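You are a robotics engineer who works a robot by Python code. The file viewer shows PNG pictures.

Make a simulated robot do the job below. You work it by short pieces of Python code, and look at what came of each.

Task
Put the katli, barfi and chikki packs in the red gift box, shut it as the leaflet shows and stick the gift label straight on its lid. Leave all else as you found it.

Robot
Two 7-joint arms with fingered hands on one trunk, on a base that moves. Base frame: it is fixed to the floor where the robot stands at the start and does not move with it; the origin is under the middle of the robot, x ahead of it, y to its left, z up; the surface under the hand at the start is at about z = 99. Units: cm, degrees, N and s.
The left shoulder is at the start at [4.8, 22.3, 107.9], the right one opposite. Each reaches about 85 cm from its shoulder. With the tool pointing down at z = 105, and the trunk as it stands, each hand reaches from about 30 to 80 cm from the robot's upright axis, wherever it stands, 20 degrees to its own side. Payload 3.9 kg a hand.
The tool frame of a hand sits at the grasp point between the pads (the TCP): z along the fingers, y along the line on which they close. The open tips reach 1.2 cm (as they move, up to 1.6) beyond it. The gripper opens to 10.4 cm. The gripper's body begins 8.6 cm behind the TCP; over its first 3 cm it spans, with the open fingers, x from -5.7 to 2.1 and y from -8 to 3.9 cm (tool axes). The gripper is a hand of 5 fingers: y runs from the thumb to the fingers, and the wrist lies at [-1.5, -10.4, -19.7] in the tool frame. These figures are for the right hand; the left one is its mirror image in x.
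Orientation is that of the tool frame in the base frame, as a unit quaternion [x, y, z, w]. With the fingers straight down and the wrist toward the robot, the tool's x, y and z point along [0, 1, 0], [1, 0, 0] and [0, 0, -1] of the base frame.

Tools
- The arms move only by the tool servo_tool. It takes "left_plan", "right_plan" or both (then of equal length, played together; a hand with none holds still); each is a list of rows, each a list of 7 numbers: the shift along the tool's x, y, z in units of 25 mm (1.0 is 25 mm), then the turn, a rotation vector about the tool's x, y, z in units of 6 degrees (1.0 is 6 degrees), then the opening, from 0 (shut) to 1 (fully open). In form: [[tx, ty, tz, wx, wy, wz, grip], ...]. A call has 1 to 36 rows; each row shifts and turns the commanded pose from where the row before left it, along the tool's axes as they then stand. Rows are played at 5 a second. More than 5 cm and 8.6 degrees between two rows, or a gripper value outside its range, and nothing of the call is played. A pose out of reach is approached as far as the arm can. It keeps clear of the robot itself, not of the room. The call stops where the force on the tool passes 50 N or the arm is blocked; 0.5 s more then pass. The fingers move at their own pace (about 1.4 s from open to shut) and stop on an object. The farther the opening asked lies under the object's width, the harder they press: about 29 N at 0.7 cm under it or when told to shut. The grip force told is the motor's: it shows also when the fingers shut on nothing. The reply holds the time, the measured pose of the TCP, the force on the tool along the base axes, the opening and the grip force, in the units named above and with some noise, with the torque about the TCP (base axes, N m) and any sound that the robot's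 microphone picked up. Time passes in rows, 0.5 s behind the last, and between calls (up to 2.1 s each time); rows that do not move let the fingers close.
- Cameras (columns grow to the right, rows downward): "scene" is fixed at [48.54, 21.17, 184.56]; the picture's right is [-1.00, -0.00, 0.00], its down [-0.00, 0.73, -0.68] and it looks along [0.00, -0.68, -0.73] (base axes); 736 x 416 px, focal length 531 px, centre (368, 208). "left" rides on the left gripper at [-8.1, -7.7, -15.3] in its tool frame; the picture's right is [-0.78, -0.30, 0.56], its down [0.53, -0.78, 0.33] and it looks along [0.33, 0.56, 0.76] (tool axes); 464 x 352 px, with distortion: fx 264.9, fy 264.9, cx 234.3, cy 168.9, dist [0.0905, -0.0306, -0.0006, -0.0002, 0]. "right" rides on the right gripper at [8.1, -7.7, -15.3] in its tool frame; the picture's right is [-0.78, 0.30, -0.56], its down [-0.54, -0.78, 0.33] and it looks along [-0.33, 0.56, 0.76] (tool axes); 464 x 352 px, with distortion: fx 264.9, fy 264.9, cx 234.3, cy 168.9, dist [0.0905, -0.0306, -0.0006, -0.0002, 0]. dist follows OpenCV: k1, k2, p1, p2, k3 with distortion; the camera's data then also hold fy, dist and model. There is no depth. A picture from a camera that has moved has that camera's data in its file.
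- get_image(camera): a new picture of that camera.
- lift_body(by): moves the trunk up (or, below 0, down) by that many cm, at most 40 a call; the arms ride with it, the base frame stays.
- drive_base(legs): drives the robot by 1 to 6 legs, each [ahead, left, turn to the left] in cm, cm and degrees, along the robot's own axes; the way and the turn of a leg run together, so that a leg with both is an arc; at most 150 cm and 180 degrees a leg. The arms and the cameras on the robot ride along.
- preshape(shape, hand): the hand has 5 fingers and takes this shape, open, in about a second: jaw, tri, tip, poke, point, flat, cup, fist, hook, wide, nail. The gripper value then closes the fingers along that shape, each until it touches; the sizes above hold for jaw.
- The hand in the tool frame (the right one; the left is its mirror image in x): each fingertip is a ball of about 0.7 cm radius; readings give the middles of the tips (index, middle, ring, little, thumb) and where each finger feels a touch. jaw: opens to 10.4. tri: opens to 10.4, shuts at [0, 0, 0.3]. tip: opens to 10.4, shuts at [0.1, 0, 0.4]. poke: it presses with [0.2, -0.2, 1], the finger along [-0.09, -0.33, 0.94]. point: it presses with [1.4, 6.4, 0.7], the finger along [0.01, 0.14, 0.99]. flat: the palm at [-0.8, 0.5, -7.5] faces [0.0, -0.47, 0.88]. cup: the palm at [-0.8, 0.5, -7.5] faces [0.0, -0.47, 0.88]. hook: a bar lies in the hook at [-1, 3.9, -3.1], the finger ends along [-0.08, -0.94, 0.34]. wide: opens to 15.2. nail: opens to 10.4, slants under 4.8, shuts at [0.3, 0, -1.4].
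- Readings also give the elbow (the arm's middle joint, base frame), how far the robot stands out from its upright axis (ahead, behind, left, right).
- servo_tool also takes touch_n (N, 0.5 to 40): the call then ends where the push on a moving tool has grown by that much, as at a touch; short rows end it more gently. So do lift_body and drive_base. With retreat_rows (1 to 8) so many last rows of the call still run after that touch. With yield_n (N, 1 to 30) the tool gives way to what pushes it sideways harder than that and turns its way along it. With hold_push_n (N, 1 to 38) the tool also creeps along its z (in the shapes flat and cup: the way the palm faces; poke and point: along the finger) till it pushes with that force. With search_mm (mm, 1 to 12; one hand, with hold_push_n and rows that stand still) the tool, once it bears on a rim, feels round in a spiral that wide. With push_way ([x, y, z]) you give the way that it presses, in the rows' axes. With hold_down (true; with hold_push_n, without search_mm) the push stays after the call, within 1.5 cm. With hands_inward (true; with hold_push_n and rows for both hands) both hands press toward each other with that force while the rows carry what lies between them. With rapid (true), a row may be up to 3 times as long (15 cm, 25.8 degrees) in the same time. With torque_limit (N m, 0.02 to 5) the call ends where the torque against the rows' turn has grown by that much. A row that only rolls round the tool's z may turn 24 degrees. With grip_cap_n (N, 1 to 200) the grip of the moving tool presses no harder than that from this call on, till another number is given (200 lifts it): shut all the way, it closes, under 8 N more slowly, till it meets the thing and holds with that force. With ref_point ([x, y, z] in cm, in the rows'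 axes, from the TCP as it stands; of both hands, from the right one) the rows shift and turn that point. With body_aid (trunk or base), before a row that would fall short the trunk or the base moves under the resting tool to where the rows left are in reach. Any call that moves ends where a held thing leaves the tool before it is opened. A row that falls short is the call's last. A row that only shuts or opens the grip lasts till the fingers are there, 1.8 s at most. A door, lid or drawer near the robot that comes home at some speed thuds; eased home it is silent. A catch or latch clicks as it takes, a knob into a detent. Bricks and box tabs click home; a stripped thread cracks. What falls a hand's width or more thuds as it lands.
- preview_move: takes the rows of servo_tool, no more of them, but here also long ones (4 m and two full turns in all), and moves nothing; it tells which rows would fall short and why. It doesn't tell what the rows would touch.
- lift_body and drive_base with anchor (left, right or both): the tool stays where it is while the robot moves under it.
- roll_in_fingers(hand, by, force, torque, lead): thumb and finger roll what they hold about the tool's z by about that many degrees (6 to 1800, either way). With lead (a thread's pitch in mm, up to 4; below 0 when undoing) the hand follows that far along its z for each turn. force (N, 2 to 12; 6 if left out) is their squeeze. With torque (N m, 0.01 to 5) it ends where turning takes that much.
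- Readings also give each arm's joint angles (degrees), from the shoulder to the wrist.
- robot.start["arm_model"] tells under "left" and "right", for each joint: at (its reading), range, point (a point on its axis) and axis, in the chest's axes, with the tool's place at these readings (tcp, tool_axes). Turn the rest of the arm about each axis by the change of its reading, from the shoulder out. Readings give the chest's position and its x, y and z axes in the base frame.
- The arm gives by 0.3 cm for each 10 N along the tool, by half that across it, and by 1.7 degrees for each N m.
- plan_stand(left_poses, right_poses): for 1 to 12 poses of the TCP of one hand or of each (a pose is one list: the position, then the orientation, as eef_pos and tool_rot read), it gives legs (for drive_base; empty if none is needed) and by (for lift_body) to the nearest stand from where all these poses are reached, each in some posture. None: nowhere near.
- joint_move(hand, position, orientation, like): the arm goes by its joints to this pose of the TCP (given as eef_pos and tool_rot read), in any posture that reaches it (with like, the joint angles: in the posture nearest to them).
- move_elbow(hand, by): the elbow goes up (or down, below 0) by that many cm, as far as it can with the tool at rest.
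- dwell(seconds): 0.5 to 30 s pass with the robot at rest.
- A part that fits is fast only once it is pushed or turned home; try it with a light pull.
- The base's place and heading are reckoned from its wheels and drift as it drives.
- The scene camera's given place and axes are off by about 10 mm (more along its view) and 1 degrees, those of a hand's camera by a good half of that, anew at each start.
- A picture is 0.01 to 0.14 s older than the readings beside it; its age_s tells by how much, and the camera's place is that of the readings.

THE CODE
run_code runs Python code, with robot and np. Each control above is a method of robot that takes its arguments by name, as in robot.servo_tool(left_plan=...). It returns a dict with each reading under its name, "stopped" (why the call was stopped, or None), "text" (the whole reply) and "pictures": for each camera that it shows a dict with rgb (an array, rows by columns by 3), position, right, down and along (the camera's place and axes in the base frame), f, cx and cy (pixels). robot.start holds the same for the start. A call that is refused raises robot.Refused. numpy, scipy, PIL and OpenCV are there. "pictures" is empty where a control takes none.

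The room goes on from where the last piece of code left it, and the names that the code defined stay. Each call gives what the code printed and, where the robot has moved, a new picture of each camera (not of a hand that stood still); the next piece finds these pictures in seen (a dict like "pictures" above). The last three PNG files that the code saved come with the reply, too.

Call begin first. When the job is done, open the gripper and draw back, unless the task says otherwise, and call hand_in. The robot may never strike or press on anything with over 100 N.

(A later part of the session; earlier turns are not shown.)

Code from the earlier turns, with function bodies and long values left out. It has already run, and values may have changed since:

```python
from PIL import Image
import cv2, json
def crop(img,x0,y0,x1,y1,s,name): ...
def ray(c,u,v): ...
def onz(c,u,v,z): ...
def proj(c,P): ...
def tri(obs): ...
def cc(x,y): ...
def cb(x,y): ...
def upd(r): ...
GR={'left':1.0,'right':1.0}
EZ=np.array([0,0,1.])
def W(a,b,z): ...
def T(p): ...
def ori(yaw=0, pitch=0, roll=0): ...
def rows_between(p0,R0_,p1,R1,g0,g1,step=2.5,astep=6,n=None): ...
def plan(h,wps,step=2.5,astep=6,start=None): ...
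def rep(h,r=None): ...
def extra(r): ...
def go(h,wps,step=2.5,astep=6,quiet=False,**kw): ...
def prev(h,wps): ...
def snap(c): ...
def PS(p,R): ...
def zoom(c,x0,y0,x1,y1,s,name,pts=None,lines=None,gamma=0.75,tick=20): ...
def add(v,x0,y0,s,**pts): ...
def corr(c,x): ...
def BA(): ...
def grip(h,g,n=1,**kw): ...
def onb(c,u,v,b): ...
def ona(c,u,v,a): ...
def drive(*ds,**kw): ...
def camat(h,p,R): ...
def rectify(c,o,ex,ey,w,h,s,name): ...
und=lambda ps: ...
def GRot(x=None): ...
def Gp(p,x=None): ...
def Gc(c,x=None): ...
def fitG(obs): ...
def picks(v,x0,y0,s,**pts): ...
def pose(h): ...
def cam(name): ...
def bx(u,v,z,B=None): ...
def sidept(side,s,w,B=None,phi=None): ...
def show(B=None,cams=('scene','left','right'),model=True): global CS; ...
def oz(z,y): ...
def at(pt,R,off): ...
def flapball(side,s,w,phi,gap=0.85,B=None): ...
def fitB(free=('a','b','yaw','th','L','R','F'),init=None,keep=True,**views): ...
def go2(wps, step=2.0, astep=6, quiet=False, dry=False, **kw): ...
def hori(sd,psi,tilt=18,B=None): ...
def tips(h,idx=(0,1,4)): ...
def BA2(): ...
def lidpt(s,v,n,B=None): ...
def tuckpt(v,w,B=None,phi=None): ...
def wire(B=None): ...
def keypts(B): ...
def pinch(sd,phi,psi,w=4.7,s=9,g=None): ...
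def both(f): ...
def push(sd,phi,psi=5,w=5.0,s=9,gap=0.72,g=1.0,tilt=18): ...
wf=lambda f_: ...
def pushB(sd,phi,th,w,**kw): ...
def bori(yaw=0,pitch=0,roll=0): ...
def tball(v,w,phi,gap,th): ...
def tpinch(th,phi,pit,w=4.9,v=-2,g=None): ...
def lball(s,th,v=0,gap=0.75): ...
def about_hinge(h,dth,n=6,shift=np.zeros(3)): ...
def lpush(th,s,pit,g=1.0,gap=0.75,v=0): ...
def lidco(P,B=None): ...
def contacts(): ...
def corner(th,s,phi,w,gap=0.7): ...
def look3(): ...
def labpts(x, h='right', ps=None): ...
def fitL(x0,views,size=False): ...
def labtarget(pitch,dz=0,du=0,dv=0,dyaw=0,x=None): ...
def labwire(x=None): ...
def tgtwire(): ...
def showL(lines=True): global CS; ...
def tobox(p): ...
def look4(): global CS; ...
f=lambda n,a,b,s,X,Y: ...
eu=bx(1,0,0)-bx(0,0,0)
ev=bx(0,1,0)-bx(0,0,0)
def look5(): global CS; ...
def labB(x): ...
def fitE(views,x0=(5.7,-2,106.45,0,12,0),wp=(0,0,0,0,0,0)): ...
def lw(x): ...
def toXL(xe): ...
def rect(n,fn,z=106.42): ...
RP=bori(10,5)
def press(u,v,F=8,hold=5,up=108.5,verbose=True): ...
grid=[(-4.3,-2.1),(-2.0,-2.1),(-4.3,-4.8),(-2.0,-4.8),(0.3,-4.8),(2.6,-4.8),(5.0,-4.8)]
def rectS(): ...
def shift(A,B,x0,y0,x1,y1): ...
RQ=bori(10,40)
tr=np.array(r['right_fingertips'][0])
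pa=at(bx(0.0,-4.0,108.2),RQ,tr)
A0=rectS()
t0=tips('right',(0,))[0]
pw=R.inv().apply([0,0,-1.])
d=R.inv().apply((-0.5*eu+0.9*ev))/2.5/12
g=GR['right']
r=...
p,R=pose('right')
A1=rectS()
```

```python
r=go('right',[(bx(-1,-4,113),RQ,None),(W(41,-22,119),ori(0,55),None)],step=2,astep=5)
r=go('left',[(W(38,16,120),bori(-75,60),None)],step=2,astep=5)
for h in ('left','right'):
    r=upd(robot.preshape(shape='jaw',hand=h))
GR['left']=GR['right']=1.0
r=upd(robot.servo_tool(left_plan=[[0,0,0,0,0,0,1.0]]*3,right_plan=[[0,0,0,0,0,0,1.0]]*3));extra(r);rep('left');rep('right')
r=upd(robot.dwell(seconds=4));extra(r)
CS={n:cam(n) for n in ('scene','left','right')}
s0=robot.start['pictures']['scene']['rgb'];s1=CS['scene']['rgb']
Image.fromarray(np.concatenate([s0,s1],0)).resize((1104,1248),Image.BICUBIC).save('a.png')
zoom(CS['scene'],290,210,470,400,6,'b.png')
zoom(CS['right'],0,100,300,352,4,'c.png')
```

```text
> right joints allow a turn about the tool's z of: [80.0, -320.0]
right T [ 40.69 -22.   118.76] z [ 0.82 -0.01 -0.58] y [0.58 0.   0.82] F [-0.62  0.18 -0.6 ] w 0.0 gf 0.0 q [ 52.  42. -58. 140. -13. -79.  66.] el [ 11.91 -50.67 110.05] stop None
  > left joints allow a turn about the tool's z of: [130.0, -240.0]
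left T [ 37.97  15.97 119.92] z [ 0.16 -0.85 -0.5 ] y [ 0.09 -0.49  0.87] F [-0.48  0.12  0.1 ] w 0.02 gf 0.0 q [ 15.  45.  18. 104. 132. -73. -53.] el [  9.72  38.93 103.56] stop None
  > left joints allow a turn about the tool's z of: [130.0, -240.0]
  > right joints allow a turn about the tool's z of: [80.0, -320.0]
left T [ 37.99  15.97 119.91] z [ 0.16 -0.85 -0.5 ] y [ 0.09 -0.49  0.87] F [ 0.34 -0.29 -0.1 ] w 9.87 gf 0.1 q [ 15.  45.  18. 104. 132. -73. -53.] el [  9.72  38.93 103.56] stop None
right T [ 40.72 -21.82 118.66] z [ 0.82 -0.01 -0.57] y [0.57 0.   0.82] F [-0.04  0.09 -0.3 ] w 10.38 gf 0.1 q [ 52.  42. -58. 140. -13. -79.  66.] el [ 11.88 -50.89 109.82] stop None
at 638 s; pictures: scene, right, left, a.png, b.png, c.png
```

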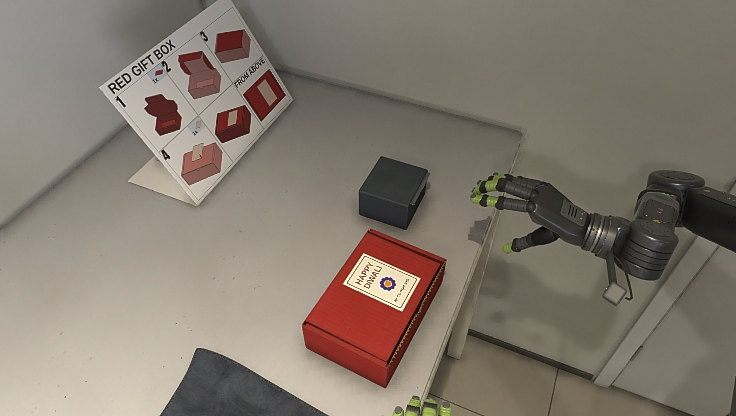

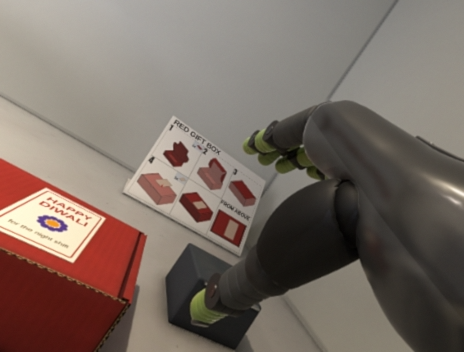

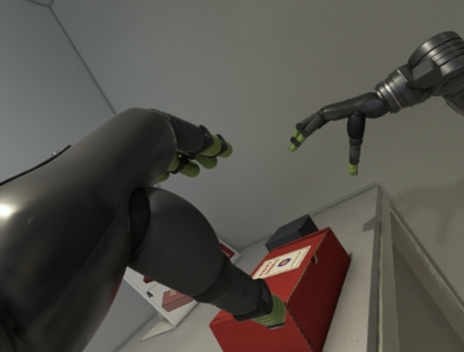

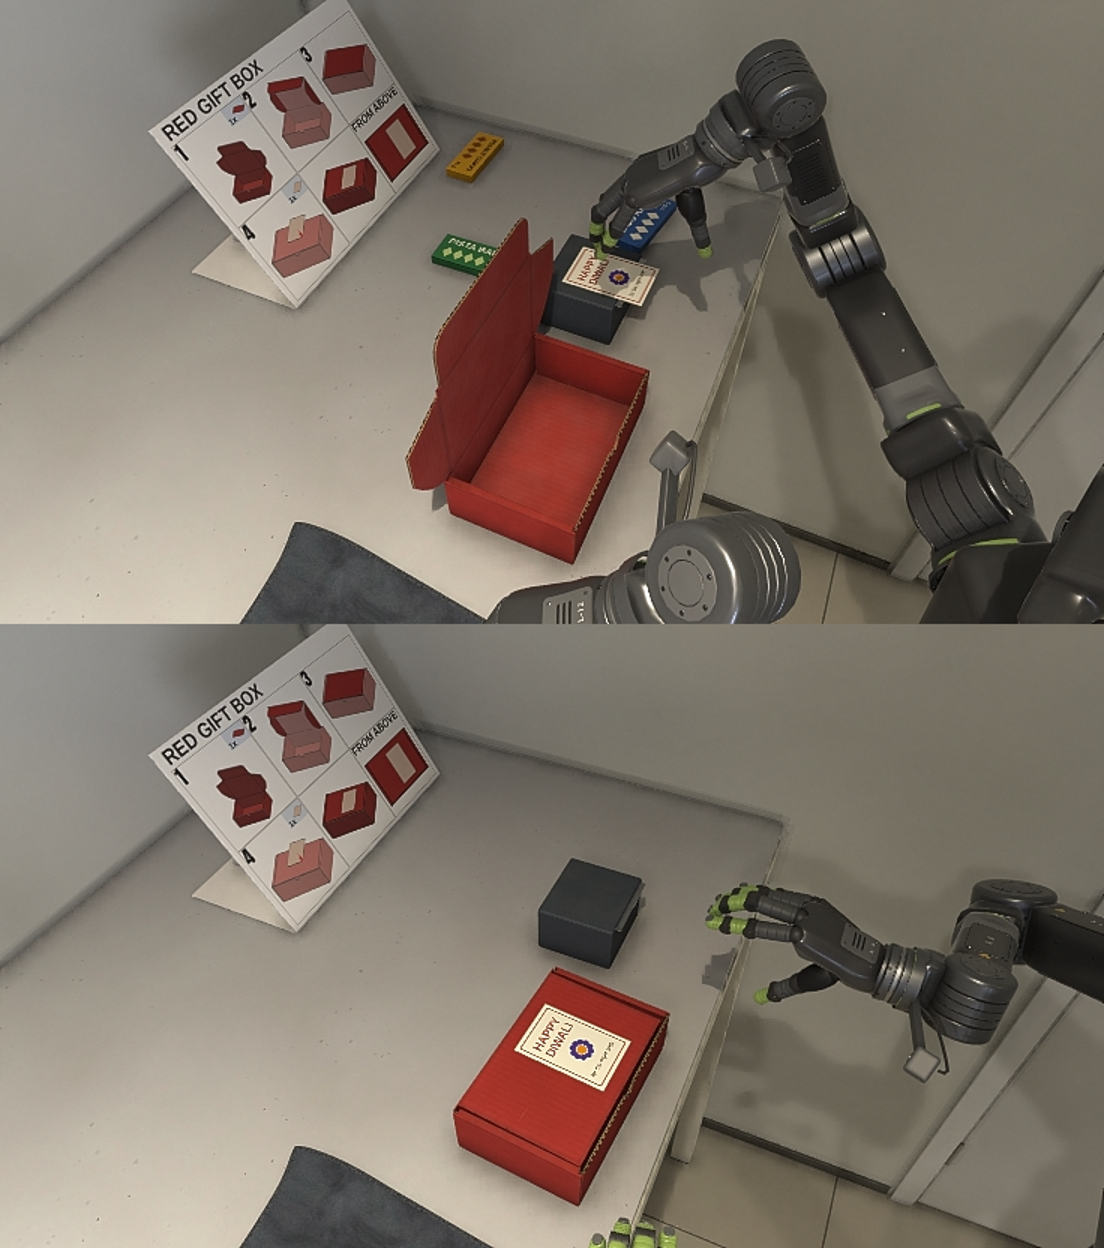

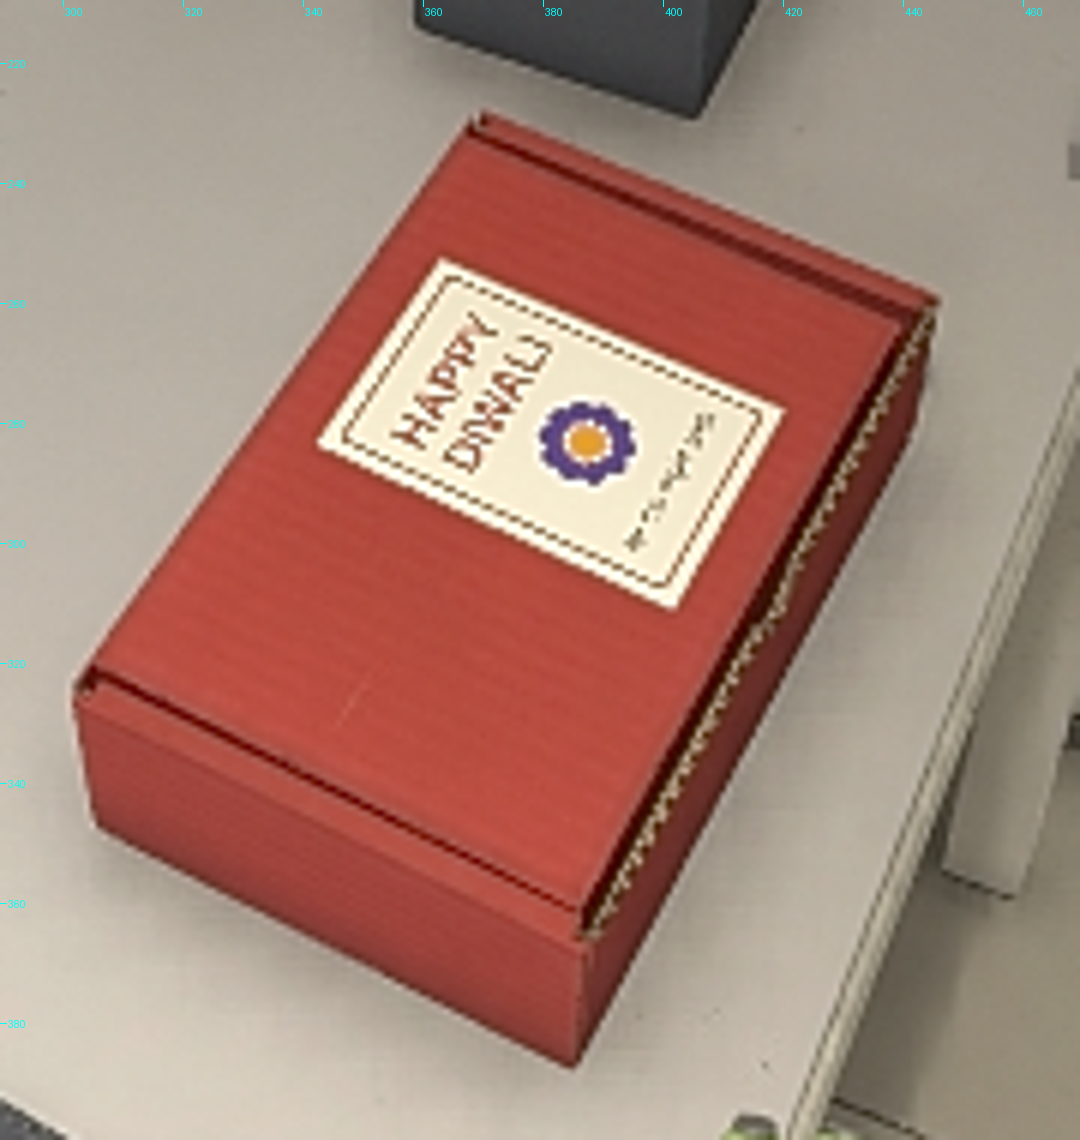

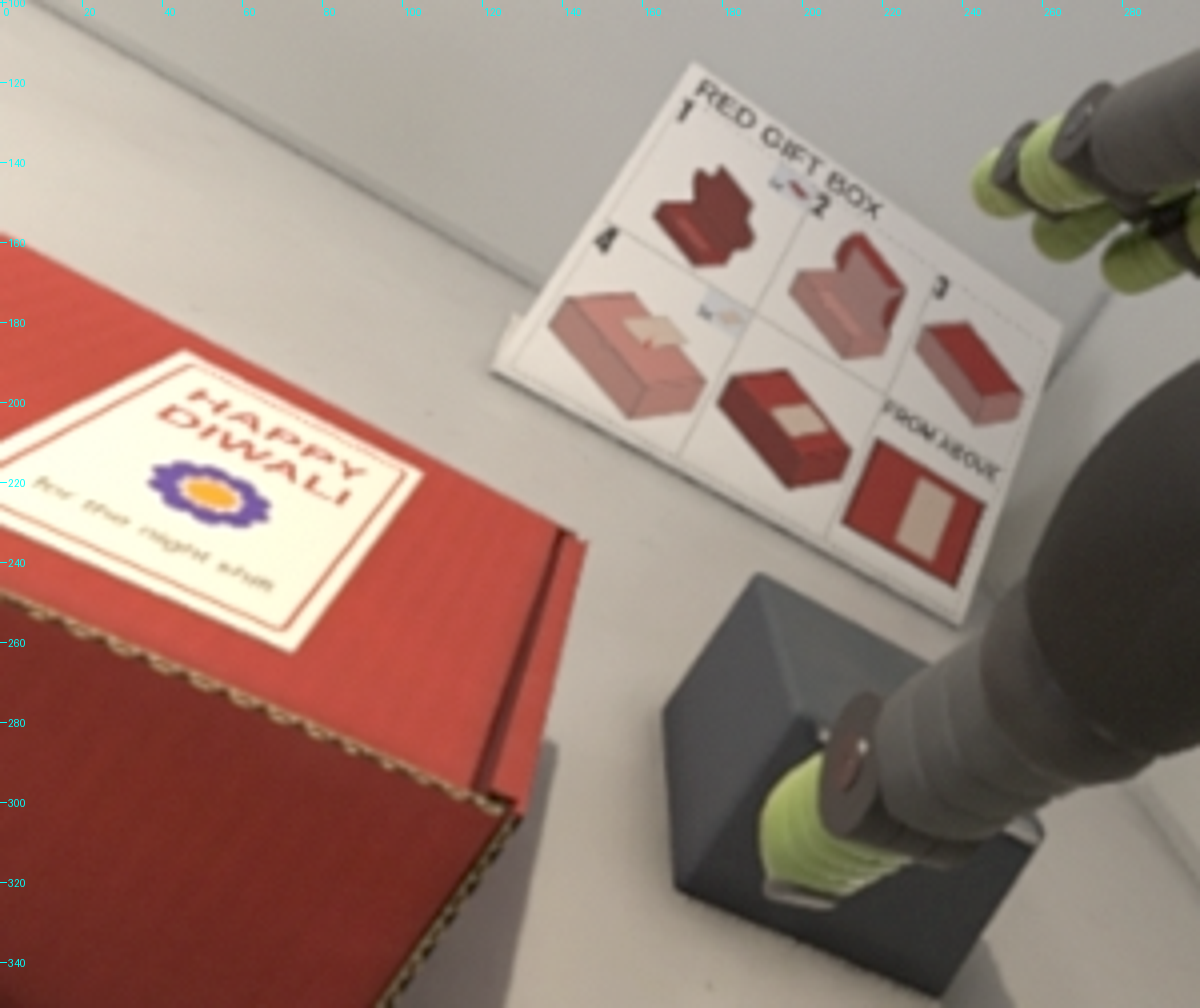

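Request:
hand_in()

```text
Handed in.
```

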